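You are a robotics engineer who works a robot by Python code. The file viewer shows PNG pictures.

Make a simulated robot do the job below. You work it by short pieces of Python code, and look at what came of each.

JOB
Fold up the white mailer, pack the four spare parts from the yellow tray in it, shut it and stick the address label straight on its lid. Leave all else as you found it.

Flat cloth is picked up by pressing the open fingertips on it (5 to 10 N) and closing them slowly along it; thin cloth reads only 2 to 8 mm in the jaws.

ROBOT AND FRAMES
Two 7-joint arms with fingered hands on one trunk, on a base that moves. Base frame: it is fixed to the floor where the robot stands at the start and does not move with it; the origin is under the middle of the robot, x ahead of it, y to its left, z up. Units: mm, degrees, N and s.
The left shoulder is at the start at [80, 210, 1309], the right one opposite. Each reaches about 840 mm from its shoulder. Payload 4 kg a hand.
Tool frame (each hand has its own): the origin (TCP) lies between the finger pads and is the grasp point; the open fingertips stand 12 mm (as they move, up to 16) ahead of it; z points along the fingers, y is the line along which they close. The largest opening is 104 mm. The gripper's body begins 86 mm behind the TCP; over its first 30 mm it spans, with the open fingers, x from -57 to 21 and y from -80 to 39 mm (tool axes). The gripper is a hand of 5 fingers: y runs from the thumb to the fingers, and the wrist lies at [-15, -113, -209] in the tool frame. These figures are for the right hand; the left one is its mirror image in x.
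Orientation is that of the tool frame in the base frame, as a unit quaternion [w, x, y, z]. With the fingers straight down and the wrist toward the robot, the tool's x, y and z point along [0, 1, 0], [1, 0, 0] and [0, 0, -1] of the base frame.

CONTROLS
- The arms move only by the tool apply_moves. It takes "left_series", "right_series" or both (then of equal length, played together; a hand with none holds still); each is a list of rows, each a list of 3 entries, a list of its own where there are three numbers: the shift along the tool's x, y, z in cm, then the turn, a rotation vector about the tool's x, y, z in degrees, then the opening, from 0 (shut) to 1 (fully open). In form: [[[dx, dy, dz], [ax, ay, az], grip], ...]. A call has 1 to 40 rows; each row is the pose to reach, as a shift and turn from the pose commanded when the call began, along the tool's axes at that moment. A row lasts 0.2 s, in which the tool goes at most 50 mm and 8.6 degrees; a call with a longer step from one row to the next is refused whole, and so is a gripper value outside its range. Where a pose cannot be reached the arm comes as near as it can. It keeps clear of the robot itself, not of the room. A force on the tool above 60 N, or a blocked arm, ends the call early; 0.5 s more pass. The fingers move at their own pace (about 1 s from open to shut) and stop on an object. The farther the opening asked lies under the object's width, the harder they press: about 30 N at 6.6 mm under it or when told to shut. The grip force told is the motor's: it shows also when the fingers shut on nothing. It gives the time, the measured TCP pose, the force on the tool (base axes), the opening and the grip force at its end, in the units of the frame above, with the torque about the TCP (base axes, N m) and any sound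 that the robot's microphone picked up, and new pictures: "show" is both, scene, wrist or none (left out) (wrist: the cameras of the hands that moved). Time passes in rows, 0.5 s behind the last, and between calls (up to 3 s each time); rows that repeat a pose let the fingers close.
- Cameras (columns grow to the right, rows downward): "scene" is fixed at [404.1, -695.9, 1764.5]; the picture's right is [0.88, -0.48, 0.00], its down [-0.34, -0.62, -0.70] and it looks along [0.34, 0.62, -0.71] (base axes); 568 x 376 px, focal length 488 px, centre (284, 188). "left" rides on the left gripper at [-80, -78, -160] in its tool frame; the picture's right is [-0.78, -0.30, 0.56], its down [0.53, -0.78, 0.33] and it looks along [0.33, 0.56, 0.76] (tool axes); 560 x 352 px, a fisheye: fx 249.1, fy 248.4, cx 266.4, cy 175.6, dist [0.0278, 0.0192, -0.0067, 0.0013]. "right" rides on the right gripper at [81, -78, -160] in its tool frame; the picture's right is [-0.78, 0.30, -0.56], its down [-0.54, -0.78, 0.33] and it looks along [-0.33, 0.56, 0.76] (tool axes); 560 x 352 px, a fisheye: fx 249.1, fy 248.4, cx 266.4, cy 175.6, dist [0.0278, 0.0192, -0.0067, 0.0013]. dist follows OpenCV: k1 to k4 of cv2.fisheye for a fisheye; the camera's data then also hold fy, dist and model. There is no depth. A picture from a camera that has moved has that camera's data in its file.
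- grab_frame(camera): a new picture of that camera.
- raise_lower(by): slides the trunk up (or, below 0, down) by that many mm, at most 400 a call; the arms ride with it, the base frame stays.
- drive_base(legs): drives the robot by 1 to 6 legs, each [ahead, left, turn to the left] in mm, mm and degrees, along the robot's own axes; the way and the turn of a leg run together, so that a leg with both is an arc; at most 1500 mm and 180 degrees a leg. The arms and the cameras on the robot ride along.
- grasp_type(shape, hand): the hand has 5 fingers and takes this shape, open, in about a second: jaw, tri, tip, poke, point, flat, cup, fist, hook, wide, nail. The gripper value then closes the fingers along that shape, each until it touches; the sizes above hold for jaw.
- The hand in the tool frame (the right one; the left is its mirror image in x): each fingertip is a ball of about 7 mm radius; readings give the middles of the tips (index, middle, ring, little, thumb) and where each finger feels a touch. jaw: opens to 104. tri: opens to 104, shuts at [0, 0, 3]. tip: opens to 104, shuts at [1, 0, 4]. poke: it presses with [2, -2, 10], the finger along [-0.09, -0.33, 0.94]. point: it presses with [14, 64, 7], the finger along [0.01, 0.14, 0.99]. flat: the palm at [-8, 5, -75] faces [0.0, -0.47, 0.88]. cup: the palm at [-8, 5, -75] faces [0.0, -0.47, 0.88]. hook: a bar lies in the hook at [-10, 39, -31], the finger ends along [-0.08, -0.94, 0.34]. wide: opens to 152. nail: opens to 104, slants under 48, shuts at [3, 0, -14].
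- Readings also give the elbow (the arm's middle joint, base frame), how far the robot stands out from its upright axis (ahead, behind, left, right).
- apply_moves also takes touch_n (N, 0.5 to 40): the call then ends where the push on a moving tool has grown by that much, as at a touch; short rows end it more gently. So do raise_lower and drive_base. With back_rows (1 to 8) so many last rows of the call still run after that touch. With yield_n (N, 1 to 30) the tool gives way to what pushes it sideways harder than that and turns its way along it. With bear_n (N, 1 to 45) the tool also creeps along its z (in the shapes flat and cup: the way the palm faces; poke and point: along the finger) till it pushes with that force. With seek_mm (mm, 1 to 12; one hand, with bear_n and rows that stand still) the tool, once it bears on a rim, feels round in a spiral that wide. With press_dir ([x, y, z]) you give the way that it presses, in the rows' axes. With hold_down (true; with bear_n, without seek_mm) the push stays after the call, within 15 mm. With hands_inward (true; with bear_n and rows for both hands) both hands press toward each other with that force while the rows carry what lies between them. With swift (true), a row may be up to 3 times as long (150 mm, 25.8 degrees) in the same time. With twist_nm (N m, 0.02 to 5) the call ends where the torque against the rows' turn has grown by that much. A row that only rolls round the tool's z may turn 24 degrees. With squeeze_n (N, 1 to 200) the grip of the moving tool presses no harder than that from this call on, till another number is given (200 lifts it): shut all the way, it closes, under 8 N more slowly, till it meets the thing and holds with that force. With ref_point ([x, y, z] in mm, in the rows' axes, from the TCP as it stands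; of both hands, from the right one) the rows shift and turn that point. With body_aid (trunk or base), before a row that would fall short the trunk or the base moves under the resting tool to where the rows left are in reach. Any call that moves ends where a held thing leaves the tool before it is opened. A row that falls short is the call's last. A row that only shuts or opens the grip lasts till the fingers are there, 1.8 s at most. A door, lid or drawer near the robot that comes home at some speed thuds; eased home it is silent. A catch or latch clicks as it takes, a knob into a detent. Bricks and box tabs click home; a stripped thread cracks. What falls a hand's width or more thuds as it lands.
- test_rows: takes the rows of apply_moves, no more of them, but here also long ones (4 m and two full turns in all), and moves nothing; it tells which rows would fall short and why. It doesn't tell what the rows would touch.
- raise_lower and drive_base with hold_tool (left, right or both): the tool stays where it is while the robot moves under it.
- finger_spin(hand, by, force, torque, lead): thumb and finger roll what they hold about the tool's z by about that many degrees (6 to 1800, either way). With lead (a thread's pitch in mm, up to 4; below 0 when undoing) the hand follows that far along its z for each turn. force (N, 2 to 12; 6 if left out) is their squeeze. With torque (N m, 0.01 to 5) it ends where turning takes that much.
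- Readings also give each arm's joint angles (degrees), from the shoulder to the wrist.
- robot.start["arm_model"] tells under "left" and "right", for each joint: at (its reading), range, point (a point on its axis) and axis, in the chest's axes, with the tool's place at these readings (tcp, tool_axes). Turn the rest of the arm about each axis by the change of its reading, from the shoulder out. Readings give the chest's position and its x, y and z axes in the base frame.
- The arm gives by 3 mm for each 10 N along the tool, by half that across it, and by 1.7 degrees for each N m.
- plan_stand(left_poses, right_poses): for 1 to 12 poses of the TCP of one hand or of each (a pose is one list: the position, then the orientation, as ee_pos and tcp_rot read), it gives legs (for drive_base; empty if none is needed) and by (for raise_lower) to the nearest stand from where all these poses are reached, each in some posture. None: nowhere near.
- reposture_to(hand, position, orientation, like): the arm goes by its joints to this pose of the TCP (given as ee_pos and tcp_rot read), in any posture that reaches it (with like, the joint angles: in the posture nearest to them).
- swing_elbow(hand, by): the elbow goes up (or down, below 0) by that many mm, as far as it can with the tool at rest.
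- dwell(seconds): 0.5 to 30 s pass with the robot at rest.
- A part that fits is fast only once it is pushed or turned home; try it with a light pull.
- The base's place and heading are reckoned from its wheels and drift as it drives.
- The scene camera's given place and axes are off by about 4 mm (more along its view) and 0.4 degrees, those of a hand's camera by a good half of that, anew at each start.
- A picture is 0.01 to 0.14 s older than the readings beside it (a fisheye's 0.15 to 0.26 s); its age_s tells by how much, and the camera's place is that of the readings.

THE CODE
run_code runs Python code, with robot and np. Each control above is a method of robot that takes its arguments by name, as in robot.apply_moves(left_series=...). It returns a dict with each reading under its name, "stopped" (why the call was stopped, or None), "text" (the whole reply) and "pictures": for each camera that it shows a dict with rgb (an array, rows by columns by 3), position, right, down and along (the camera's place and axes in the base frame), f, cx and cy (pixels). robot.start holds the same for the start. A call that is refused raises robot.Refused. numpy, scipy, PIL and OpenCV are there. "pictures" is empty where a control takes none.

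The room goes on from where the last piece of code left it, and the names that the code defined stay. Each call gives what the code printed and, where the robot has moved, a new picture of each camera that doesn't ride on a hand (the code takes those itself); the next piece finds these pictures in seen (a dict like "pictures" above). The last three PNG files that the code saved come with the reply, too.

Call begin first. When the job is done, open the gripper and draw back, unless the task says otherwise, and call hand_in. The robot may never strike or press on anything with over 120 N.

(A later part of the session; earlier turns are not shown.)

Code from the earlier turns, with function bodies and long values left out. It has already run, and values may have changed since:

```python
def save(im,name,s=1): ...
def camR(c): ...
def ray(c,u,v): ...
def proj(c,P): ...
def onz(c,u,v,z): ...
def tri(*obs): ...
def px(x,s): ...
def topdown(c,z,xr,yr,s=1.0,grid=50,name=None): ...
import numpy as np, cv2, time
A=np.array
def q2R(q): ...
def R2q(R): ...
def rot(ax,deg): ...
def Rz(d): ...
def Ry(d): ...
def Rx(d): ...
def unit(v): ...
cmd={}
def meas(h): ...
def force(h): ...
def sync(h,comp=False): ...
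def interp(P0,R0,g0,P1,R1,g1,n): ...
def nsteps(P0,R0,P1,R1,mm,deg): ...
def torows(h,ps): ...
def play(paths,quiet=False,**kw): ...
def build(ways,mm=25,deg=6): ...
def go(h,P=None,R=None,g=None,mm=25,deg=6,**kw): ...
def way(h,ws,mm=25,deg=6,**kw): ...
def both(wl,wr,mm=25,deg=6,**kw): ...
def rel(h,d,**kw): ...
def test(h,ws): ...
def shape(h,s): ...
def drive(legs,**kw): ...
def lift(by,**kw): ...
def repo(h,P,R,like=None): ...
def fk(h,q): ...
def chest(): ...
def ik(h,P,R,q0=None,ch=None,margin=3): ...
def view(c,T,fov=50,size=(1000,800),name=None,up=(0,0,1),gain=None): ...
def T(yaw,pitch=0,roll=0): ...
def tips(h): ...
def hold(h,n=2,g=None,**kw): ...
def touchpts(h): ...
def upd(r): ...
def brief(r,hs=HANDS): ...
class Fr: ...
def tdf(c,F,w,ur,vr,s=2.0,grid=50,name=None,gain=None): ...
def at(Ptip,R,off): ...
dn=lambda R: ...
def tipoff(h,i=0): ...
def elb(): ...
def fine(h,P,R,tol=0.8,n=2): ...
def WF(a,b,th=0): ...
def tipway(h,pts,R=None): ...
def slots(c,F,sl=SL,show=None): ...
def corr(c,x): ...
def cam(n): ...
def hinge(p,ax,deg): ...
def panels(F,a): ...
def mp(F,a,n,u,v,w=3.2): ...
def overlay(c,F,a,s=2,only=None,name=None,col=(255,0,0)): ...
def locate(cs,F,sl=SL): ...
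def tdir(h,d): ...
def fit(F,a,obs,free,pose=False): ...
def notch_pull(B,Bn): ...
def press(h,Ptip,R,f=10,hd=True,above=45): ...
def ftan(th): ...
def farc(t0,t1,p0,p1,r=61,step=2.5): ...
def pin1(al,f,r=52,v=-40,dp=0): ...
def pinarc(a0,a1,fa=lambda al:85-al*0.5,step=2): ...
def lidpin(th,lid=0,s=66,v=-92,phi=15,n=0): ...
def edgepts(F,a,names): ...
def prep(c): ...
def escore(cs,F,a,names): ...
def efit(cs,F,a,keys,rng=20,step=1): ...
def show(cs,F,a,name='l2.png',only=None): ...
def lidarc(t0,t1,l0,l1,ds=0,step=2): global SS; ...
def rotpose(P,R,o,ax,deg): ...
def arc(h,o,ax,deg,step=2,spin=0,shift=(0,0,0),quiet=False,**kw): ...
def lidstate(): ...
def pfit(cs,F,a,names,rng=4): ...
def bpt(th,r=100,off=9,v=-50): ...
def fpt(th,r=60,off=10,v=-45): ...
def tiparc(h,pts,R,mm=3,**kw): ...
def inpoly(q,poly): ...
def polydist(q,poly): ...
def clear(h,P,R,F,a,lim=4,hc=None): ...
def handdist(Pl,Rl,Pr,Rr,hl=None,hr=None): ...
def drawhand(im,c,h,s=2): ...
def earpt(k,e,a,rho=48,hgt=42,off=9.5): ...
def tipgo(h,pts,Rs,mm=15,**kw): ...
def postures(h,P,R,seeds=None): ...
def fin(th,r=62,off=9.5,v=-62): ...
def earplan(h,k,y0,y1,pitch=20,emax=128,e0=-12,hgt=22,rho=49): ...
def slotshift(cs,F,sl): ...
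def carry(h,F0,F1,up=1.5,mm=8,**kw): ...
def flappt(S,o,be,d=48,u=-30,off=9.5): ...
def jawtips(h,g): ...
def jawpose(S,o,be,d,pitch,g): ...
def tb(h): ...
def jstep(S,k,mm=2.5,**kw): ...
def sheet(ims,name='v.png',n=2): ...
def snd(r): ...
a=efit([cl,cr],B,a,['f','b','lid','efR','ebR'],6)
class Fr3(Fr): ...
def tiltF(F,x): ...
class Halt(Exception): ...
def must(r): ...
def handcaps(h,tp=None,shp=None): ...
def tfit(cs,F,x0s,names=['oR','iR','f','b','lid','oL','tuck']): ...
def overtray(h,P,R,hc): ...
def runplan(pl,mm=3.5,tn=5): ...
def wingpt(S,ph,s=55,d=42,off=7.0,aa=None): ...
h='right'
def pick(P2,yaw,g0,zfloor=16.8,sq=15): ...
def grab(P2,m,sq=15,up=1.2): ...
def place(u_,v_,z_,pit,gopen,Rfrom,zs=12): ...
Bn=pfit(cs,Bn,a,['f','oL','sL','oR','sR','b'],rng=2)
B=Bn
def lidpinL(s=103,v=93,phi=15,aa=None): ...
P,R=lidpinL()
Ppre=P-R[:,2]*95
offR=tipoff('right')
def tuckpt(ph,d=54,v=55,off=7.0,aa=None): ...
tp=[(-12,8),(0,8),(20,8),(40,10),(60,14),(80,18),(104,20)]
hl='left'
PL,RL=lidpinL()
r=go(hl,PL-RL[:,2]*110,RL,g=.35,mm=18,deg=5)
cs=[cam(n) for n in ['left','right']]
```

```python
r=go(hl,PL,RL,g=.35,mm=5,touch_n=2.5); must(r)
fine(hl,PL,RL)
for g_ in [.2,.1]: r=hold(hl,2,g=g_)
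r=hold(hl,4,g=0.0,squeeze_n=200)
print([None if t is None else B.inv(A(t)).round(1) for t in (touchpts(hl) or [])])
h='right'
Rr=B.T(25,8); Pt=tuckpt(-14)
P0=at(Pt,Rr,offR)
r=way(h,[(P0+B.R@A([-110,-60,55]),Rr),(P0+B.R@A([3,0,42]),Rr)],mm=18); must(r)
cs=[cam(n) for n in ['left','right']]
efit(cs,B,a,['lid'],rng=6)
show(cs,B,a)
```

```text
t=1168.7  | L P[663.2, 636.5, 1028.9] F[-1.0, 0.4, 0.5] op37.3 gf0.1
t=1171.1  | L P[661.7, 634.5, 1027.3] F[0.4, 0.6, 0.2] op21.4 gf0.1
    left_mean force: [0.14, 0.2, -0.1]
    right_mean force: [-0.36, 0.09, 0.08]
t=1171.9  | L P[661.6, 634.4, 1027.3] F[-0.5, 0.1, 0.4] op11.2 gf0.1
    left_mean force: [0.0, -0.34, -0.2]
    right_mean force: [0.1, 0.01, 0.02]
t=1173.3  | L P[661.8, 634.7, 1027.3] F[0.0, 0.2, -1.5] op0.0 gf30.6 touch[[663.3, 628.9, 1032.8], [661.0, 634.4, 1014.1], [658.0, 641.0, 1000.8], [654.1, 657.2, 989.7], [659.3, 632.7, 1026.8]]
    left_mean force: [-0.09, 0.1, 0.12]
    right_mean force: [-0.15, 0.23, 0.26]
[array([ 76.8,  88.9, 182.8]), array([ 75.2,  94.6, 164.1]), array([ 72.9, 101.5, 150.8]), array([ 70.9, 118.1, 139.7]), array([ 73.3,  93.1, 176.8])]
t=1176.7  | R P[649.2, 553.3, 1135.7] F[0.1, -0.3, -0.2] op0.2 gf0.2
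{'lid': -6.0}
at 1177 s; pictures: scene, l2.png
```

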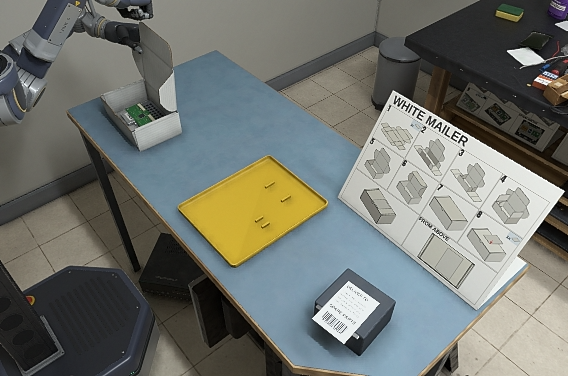

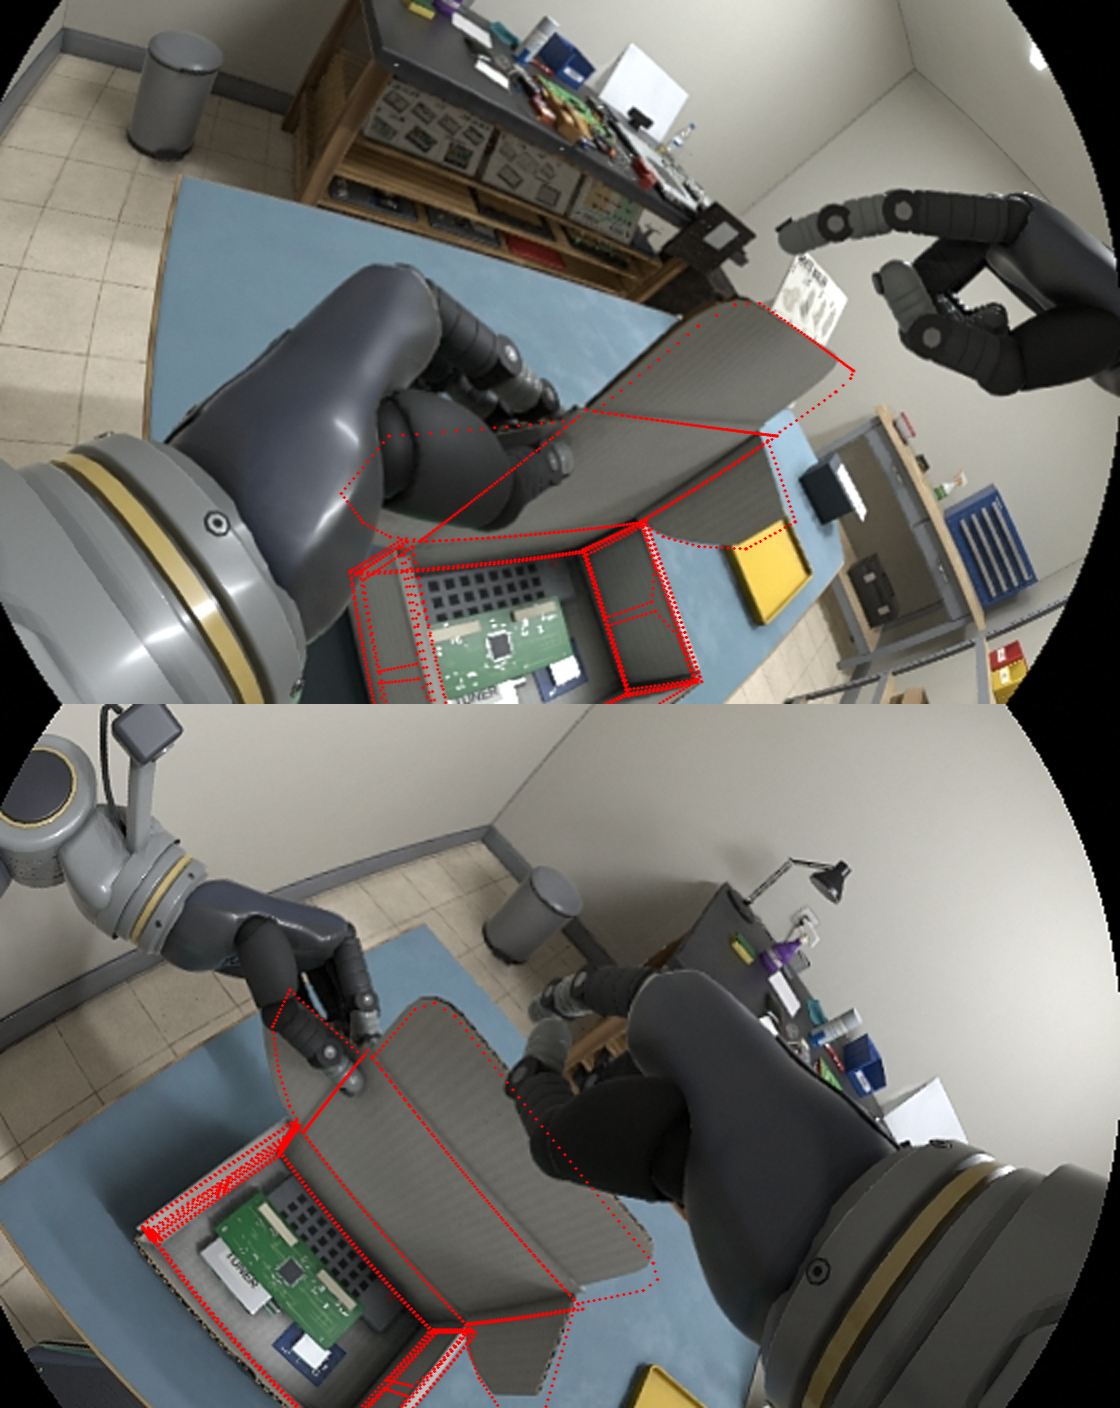

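```python
a['lid']=-5
r=tiparc(h,[tuckpt(-14)+A([0,0,20]),tuckpt(-14)],[Rr,Rr],mm=4,touch_n=2.5); must(r)
a['lid']=-3
pl=[(-5,8),(10,8),(25,8),(38,10),(50,12)]
r=tiparc(h,[tuckpt(ph) for ph,pt in pl],[B.T(25,pt) for ph,pt in pl],mm=3,touch_n=6); must(r)
r=hold(h,5)
cs=[cam(n) for n in ['left','right']]
a['tuck']=45
efit(cs,B,a,['lid','tuck'],rng=15)
show(cs,B,a)
```

```text
right tip [108.2  54.6 251. ] F [-0.1  0.1  0.1] touch None
right tip [ 45.8  54.1 248.9] F [ 4.9 -0.2  1.7] touch [[42.4, 54.5, 245.3], None, None, None, None]
t=1186.7  | R P[591.6, 547.8, 1085.8] F[3.1, 0.1, 1.7] op96.0 gf0.0 touch[[632.7, 589.9, 1096.3], None, None, None, None]
    left_mean force: [-4.78, -0.96, 0.47]
    right_mean force: [3.91, 0.49, 1.71]
{'lid': -1.0, 'tuck': 39.0}
at 1187 s; pictures: scene, l2.png
```

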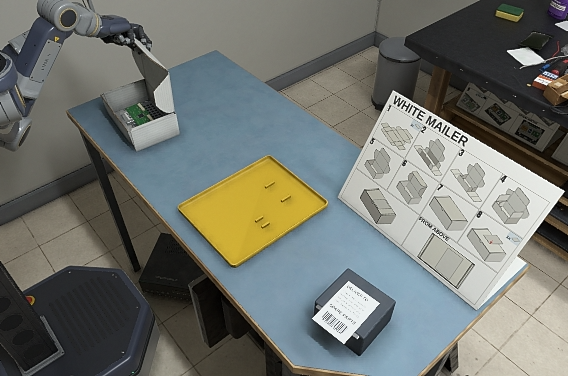

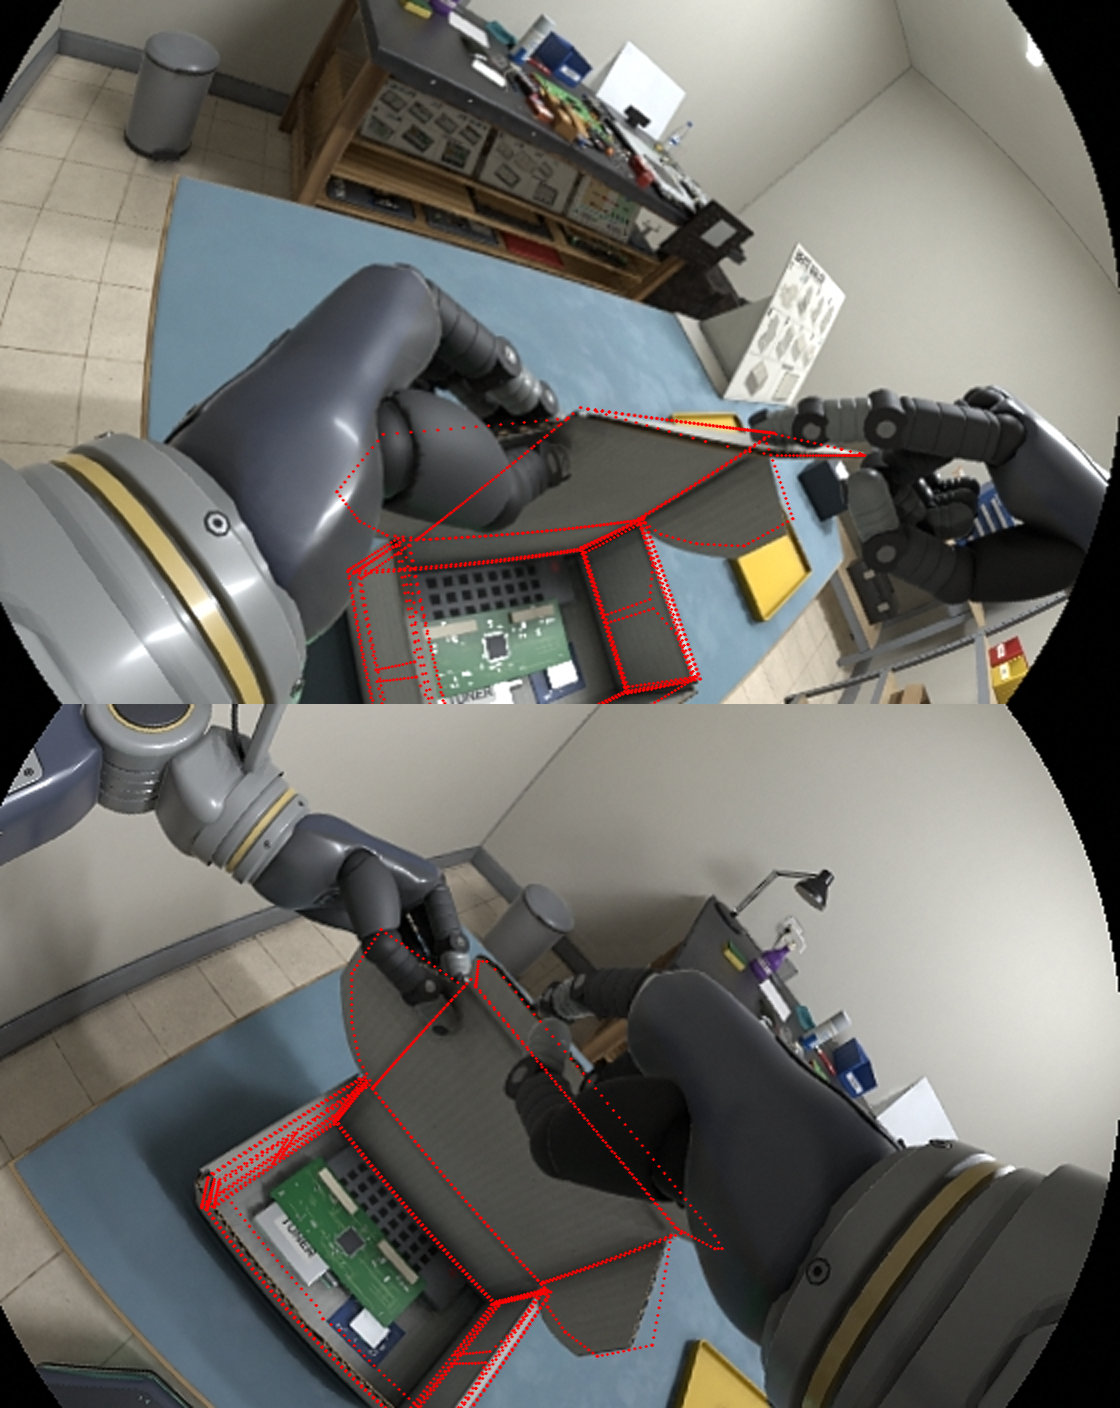

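```python
a['lid']=-1
pl=[(62,14),(74,16),(86,18),(98,20)]
r=tiparc(h,[tuckpt(ph) for ph,pt in pl],[B.T(25,pt) for ph,pt in pl],mm=3,touch_n=7); must(r)
r=hold(h,5)
cs=[cam(n) for n in ['left','right']]
a['tuck']=92
efit(cs,B,a,['lid','tuck'],rng=12)
show(cs,B,a)
```

```text
right tip [ 16.5  53.9 210.3] F [1.2 0.4 3.1] touch [[16.6, 54.0, 206.5], None, None, None, None]
t=1193.1  | R P[565.1, 544.9, 1038.6] F[1.1, 0.4, 0.9] op96.0 gf0.1 touch[[607.0, 587.1, 1054.5], None, None, None, None]
    left_mean force: [-1.89, -1.51, 0.86]
    right_mean force: [1.28, 0.02, 2.92]
{'lid': -3.0, 'tuck': 95.0}
at 1193 s; pictures: scene, l2.png
```

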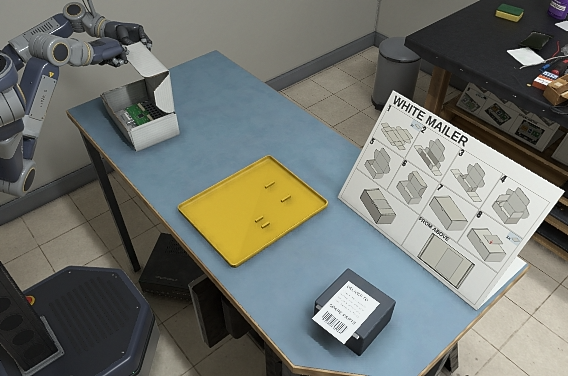

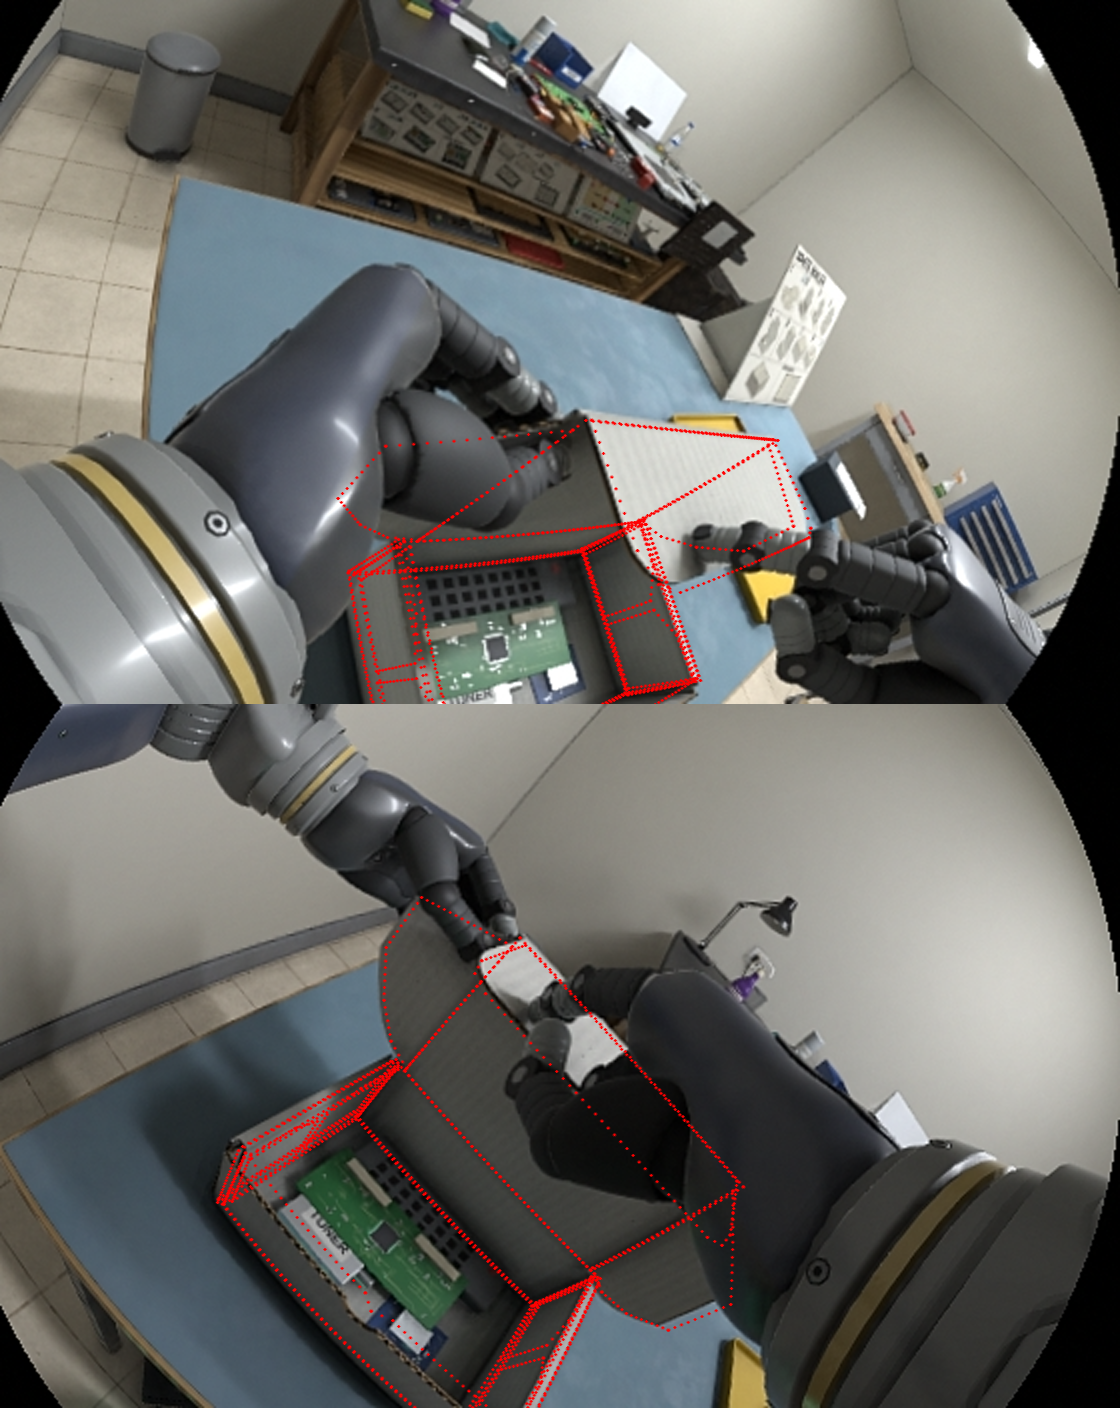

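```python
a['lid']=-1
r=tiparc(h,[tuckpt(103)],[B.T(25,20)],mm=2,touch_n=7); must(r)
r=tiparc(h,[tuckpt(ph,off=7+e) for ph,e in [(88,0),(74,0),(60,3),(50,15)]],[B.T(25,18)]*4,mm=6,touch_n=7); must(r)
r=go(h,cmd[h][0]+B.R@A([-70,-70,15]),B.T(25,15),mm=15); must(r)
r=hold(hl,3,g=.15); r=hold(hl,3,g=.35)
r=go(hl,PL-RL[:,2]*115,RL,g=.35,mm=8,touch_n=3); must(r)
cs=[cam(n) for n in ['left','right']]
a['tuck']=62; a['lid']=-3
Bn=pfit(cs,B,a,['f','oL','sL','oR','sR','b'],rng=8); print(Bn); B=Bn
efit(cs,B,a,['lid','tuck'],rng=12)
show(cs,B,a)
```

```text
right tip [ 16.9  54.  204.5] F [ 1.1 -0.5  3.1] touch [[17.7, 53.9, 199.1], None, None, None, None]
right tip [ 50.9  54.9 259.5] F [ 0.2 -0.2 -0. ] touch None
t=1200.0  | R P[535.3, 471.1, 1104.1] F[0.5, 0.4, 0.8] op0.0 gf0.1
t=1201.5  | L P[661.4, 634.0, 1029.3] F[-0.1, 1.0, -0.1] op16.3 gf0.1
    left_mean force: [-0.2, 0.22, -0.13]
    right_mean force: [0.14, 0.16, 0.07]
t=1202.7  | L P[661.4, 634.0, 1029.3] F[0.6, -0.2, -0.1] op35.2 gf0.1
    left_mean force: [0.05, -0.1, 0.05]
    right_mean force: [-0.24, -0.18, -0.1]
t=1207.7  | L P[651.1, 743.8, 1059.3] F[0.7, -0.1, -0.1] op35.2 gf0.1
pose shift [-1.9  2.5  1. ]
Fr(594.8,534.2,7.5)
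{'lid': -3.0, 'tuck': 69.0}
at 1208 s; pictures: scene, l2.png
```

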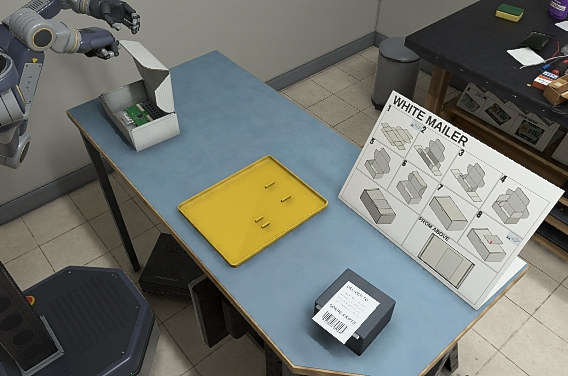

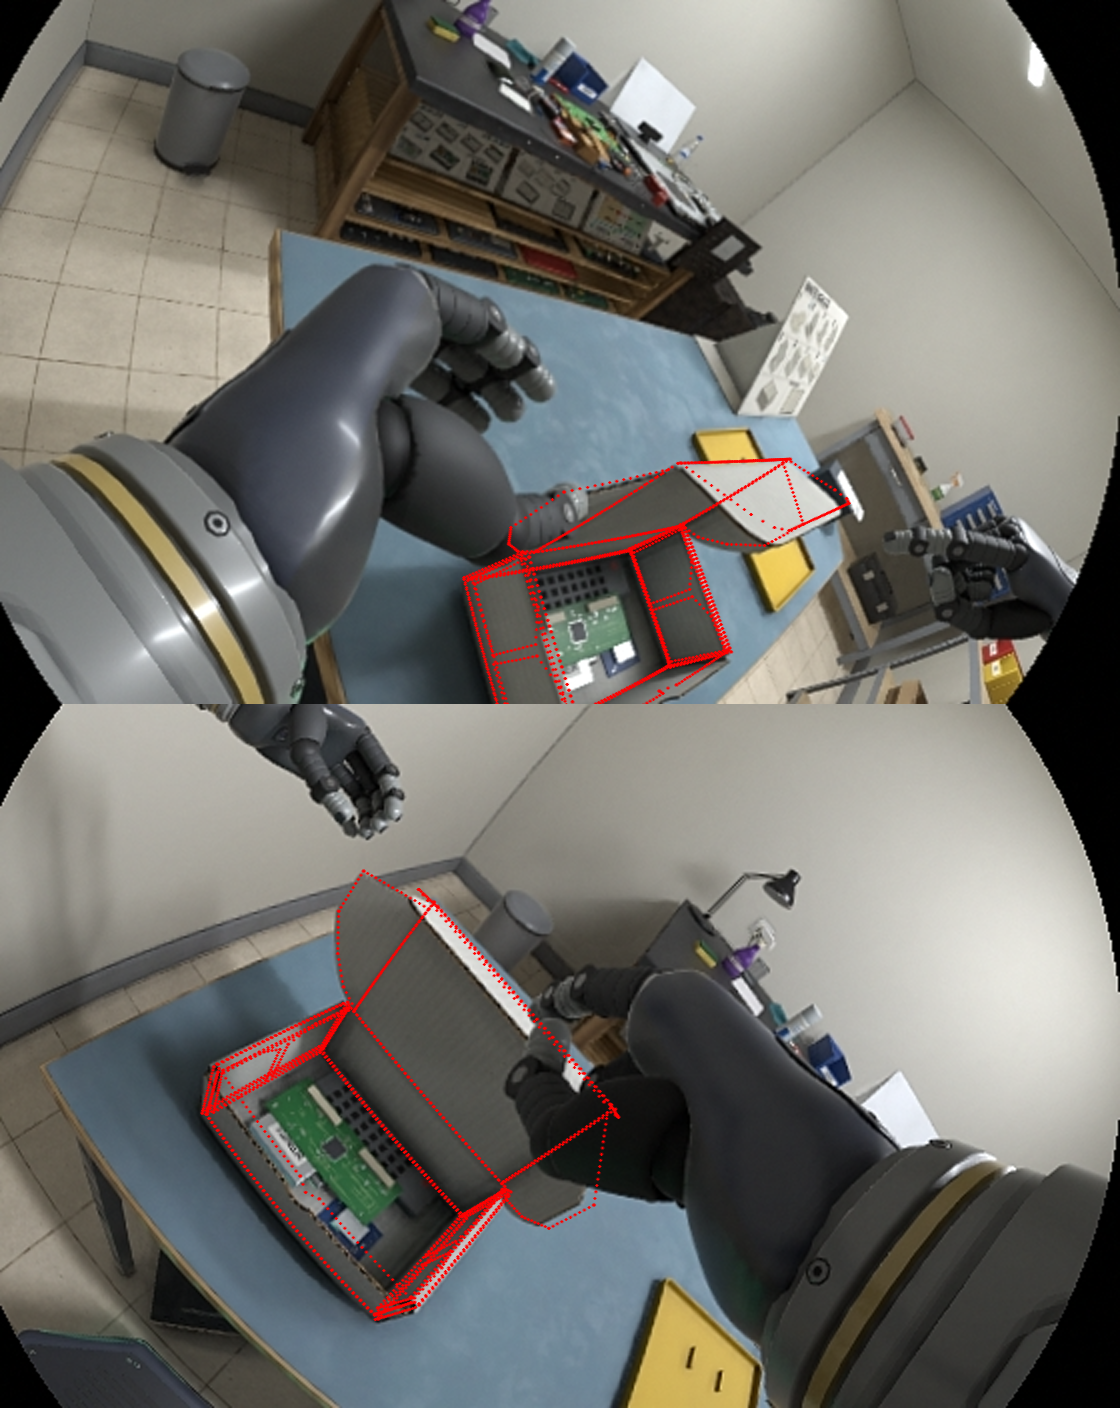

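```python
a['tuck']=76
efit(cs,B,a,['f'],rng=10); efit(cs,B,a,['tuck'],rng=6); efit(cs,B,a,['wR'],rng=15)
show(cs,B,a)
c=cs[1]; view(c,B(-40,0,50),fov=60,size=(1100,900),name='v.png')
```

```text
{'f': 83.0}
{'tuck': 70.0}
{'wR': 72.0}
at 1208 s; pictures: l2.png, v.png
```

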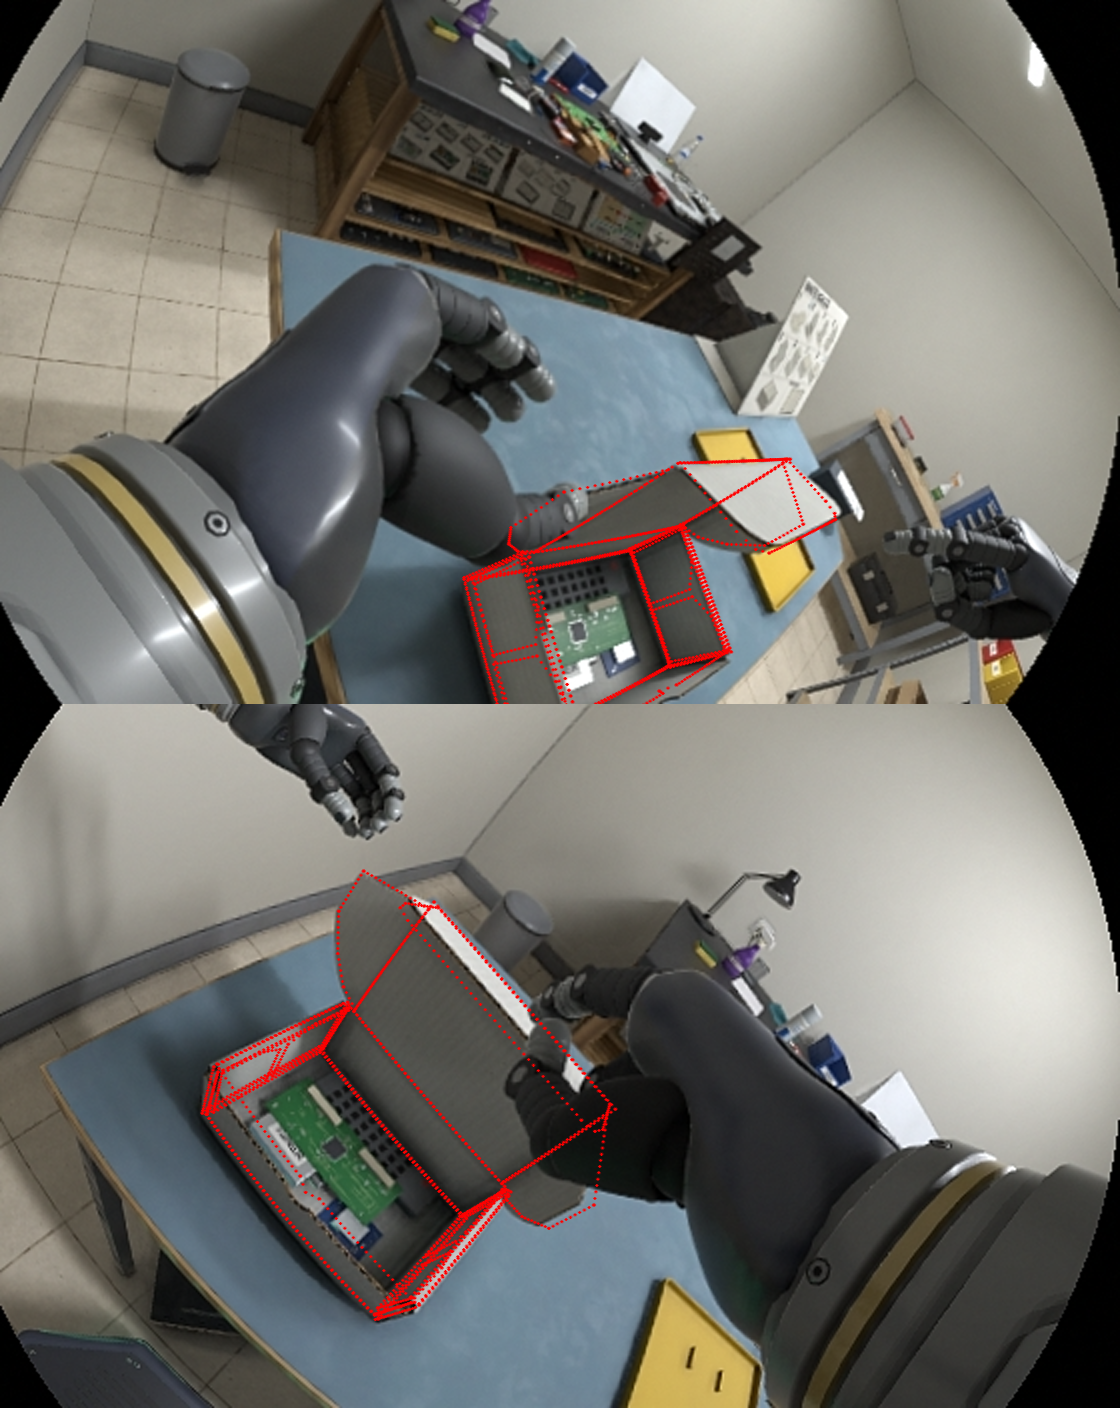

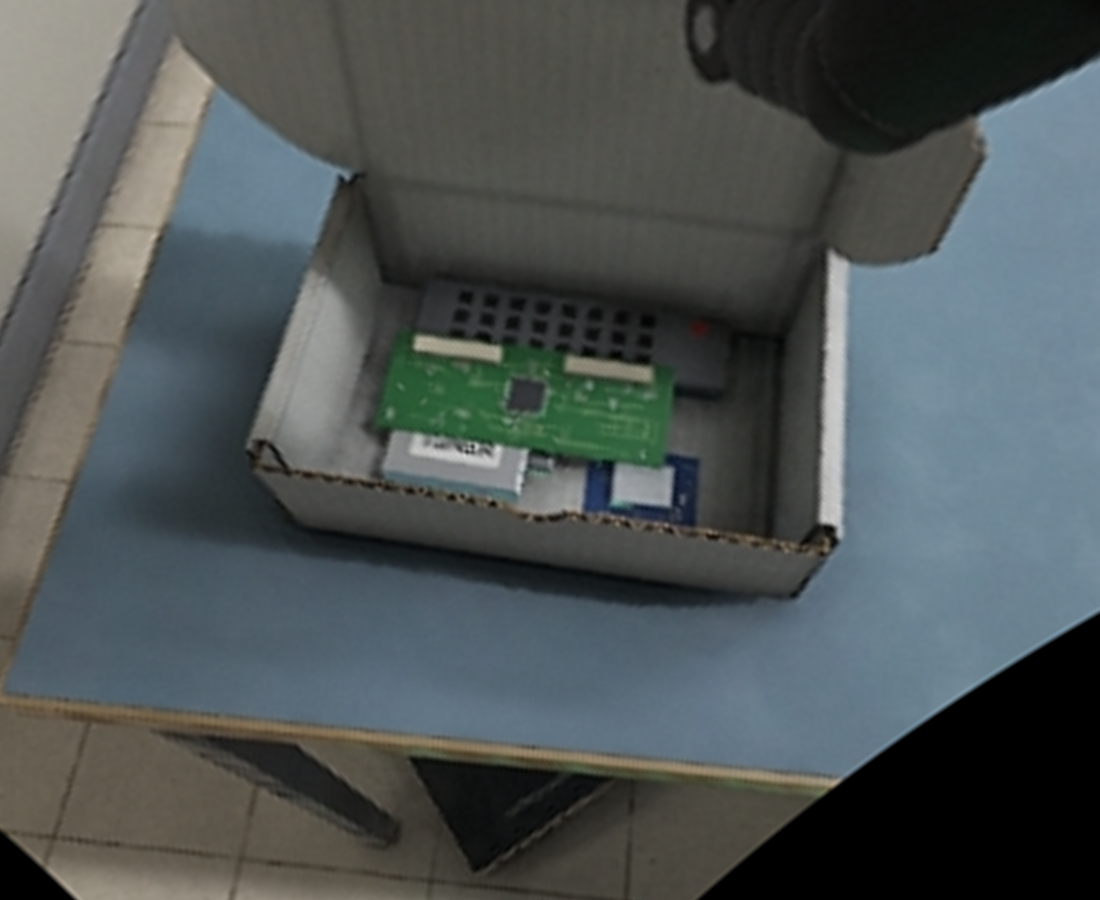

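```python
a.update(tuck=70,f=85,wR=65)
r=go('left',cmd['left'][0]+B.R@A([0,45,0]),cmd['left'][1],mm=15); must(r)
r=shape('left','point')
offL=tipoff('left'); offR=tipoff('right')
Rh=B.T(50,15); Pth=B(-38,104.5,84); Ph=at(Pth,Rh,offR)
print(clear('right',Ph,Rh,B,a,lim=15), clear('right',Ph,Rh,B,dict(a,lid=12),lim=15))
test('right',[(Ph+A([0,0,50]),Rh),(Ph,Rh)])
aa=dict(a,lid=3)
ws=[]
R=B.T(-96,45)
ws=[(at(B(95,200,135),R,offL),R),(at(B(95,139,128),R,offL),R)]
for ph,yw in [(0,-96),(25,-95),(50,-92),(74,-88),(93,-85)]:
    R=B.T(yw,45); P=at(wingpt('L',ph,s=50,d=40,aa=aa),R,offL); ws.append((P,R))
    print(ph,clear('left',P,R,B,dict(aa,wL=ph),lim=6),handdist(P,R,Ph,Rh))
test('left',ws);
```

```text
t=1208.7  | L P[646.1, 788.9, 1057.4] F[-0.7, 0.0, -0.1] op35.2 gf0.1
left point [[-14.4, 65.7, -2.0], [8.9, -8.2, -52.4], [24.3, -10.5, -58.4], [36.8, -10.5, -61.5], [-17.8, 33.2, -28.0]] None
{'efL:f02': 2, 'oL:f02': 0, 'sL:f02': -1, 'iL:f02': 0} {'efL:f02': 2, 'oL:f02': 0, 'sL:f02': -1, 'iL:f02': 0}
every row is in reach
right fingertips at the last pose, as now bent (base frame): [[544.0, 633.0, 934.0], [520.0, 550.0, 971.0], [530.0, 538.0, 976.0], [540.0, 531.0, 980.0], [520.0, 602.0, 952.0]]
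0 {'wL:f01': 2, 'wL:f02': -1} (110, 'f02', 'f02')
25 {'wL:f02': 0} (94, 'f02', 'f01')
50 {'wL:f02': 0} (76, 'f02', 'f01')
74 {'wL:f02': -1} (62, 'f02', 'f01')
93 {'wL:f02': 0} (56, 'f02', 'f01')
left hand would fall short: row 1, 2, 3, 4 (row 1: joint 4 at its end (1 is at the shoulder); short by 71.0 mm and 56.0 degrees; another posture of the arm reaches the last pose; with body_aid the robot looks for a place from which the rows are in reach)
left fingertips at the last pose, as now bent (base frame): [[607.0, 641.0, 974.0], [611.0, 732.0, 957.0], [625.0, 741.0, 961.0], [637.0, 745.0, 962.0], [594.0, 680.0, 969.0]]
at 1210 s; pictures: scene
```

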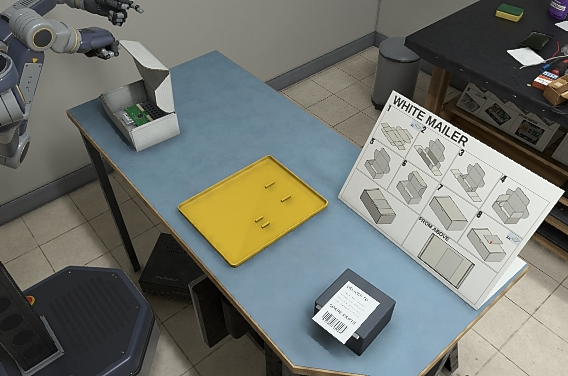

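```python
def sideR(S,down=15,yaw=0):
    sg=1 if S=='L' else -1   # hand on side S, pointing inward; yaw>0 points it away from the robot
    z=A([np.sin(np.radians(yaw)),-sg*np.cos(np.radians(yaw)),0])*np.cos(np.radians(down))+A([0,0,-np.sin(np.radians(down))])
    y=A([np.cos(np.radians(yaw)),sg*np.sin(np.radians(yaw)),0])
    return B.R@np.c_[np.cross(y,z),y,z]
R=sideR('L',15,-8)
ws=[(at(B(97,200,135),R,offL),R),(at(B(97,142,128),R,offL),R)]
for ph,yw in [(0,-8),(25,-5),(50,0),(74,0),(93,0)]:
    R=sideR('L',15,yw); P=at(wingpt('L',ph,s=50,d=42,aa=aa),R,offL); ws.append((P,R))
    print(ph,clear('left',P,R,B,dict(aa,wL=ph),lim=8),handdist(P,R,Ph,Rh))
test('left',ws);
```

```text
0 {'wL:f01': 0, 'wL:f02': -1} (86, 'f11', 'f02')
25 {'wL:f01': 7, 'wL:f02': -1, 'wL:t2': 7} (73, 'f11', 'f02')
50 {'wL:f02': 0} (55, 'f11', 'f02')
74 {'wL:f02': 0} (42, 'f11', 'f02')
93 {'wL:f02': 0} (29, 'f11', 'f01')
every row is in reach
left fingertips at the last pose, as now bent (base frame): [[605.0, 641.0, 974.0], [525.0, 685.0, 965.0], [521.0, 696.0, 951.0], [521.0, 701.0, 940.0], [569.0, 660.0, 984.0]]
at 1210 s; pictures: scene
```

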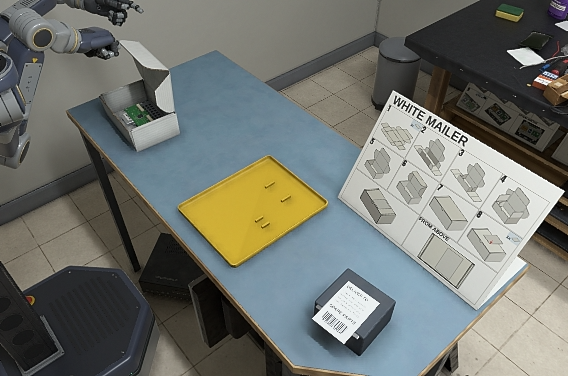

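```python
h='right'
r=way(h,[(Ph+B.R@A([-25,-50,90]),Rh),(Ph+A([0,0,20]),Rh)],mm=15); must(r)
fine(h,Ph+A([0,0,10]),Rh)
r=go(h,cmd[h][0]+A([0,0,-16.]),cmd[h][1],mm=1.5,touch_n=2.5)
print([None if t is None else B.inv(A(t)).round(1) for t in (touchpts(h) or [])])
r=hold(h,8,bear_n=13,hold_down=True,press_dir=list(cmd[h][1].T@A([0,0,-1.])))
print([None if t is None else B.inv(A(t)).round(1) for t in (touchpts(h) or [])])
r=way('left',[(ws[0][0]+B.R@A([0,10,40]),ws[0][1]),ws[0]],mm=15); must(r)
r=way('left',ws[1:2],mm=6,touch_n=3); must(r)
cs=[cam(n) for n in ['left','right']]
show(cs,B,a)
```

```text
t=1213.5  | R P[520.9, 573.8, 936.4] F[0.2, -0.5, -0.2] op0.0 gf0.0
t=1217.5 STOP:stopped in row 11 (right hand): the force on the tool changed by as much as was asked; the commanded pose now  | R P[522.4, 574.8, 916.1] F[0.2, 0.3, 1.8] op0.0 gf0.0 touch[[543.3, 632.1, 925.9], None, None, None, None]
[array([-38.2, 103.8,  75.9]), None, None, None, None]
t=1219.6  | R P[521.3, 574.1, 910.7] F[-1.6, -1.3, 12.5] op0.0 gf0.1 touch[[542.8, 634.2, 927.2], None, None, None, None]
    left_mean force: [0.17, 0.06, 0.21]
    right_mean force: [-0.86, -1.37, 9.31]
    right_still pressing with: 13
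[array([-38.5, 106. ,  77.2]), None, None, None, None]
t=1221.7  | L P[597.0, 748.1, 971.2] F[-0.1, 0.2, 1.0] op95.9 gf0.0
    right_still pressing with: 13
t=1224.7  | L P[604.3, 690.4, 963.8] F[-0.4, 1.0, 0.4] op95.9 gf0.1
    right_still pressing with: 13
at 1225 s; pictures: scene, l2.png
```

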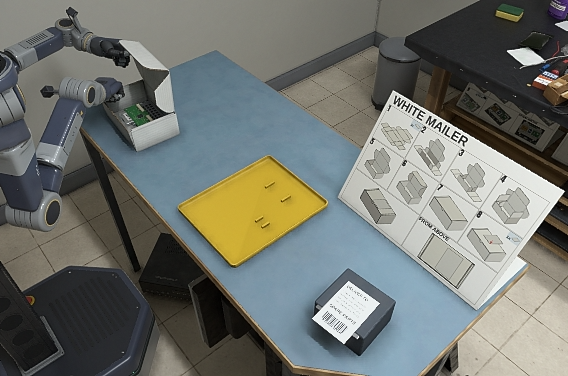

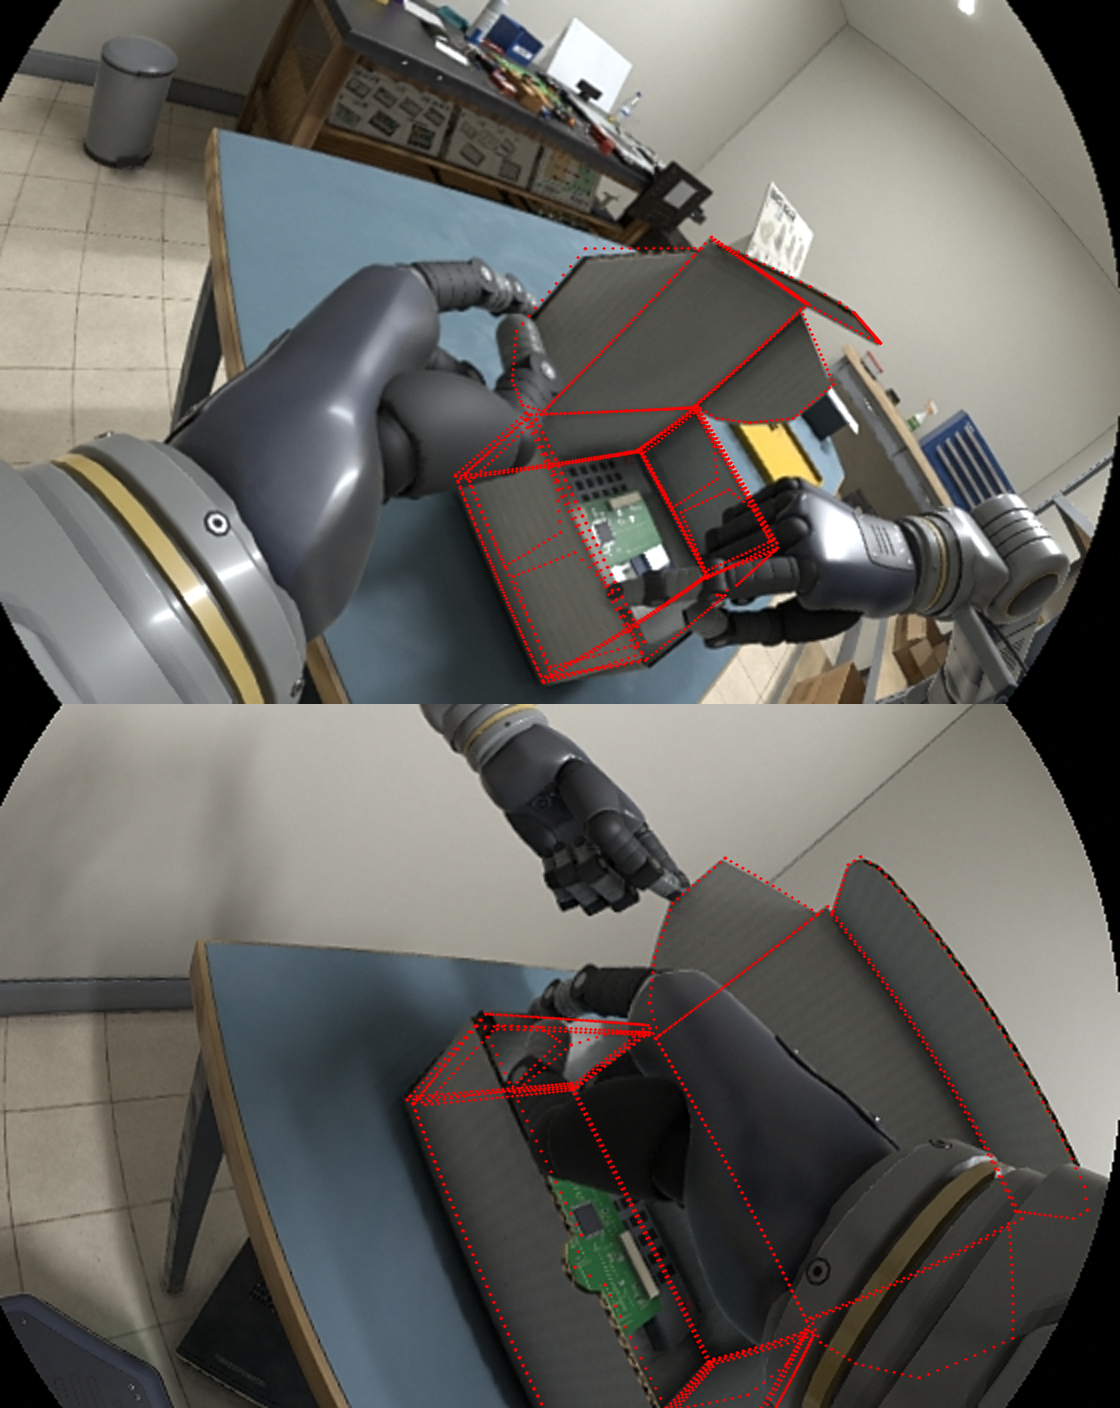

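```python
hl='left'
pl=[(-3,-8,-3),(12,-6,2),(27,-5,6),(42,-2,8),(56,0,7)]
r=tiparc(hl,[wingpt('L',ph,s=50,d=42,aa=dict(a,lid=ld)) for ph,yw,ld in pl],[sideR('L',15,yw) for ph,yw,ld in pl],mm=3,touch_n=5); must(r)
cs=[cam(n) for n in ['left','right']]
a2=efit(cs,B,dict(a,lid=8,wL=52),['lid','wL'],rng=15)
show(cs,B,a2)
```

```text
left tip [ 32.1 129.2 122.3] F [ 2.5  1.4 -0.4] touch [[28.6, 126.2, 122.4], None, None, None, None]
{'lid': 14.0, 'wL': 37.0}
at 1230 s; pictures: scene, l2.png
```

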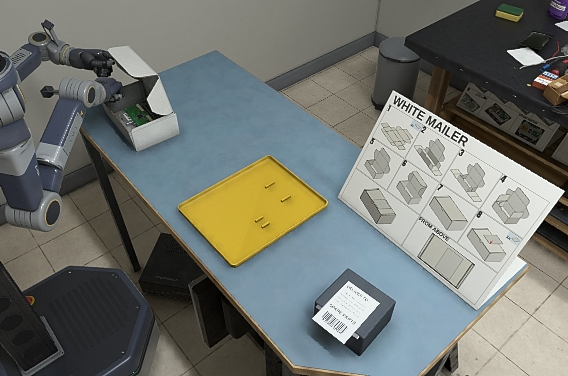

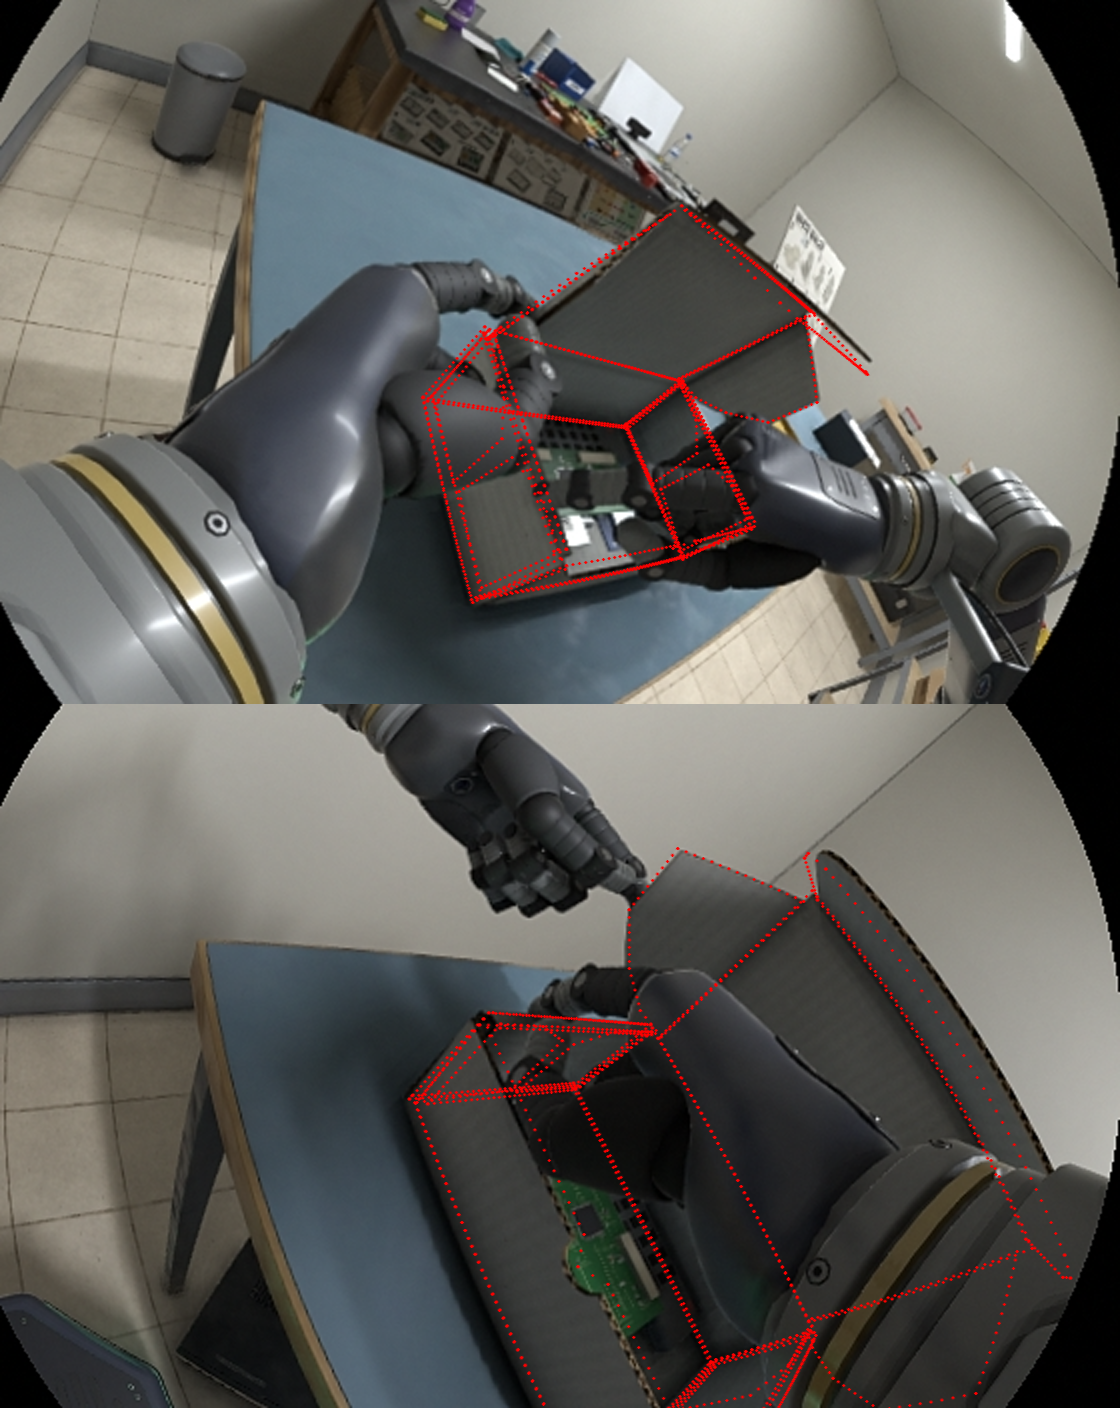

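```python
Rs_=sideR('L',15,0)
r=tiparc(hl,[B(29,120,123),B(28,111,124),B(28,104,125)],[Rs_]*3,mm=2,touch_n=6); must(r)
r=hold(hl,4)
cs=[cam(n) for n in ['left','right']]
a2=efit(cs,B,dict(a,lid=4,wL=88),['lid','wL'],rng=15)
show(cs,B,a2)
```

```text
left tip [ 27.1 107.7 126.5] F [-0.1  2.4  0.4] touch [[30.1, 101.9, 128.0], None, None, None, None]
t=1235.3  | L P[543.9, 639.1, 962.8] F[-1.0, 2.4, -1.6] op0.0 gf0.1 touch[[609.4, 637.3, 977.0], None, None, None, None]
    left_mean force: [0.04, 2.47, -0.12]
    right_mean force: [0.02, 0.25, 13.69]
    right_still pressing with: 13
{'lid': 7.0, 'wL': 87.0}
at 1235 s; pictures: scene, l2.png
```

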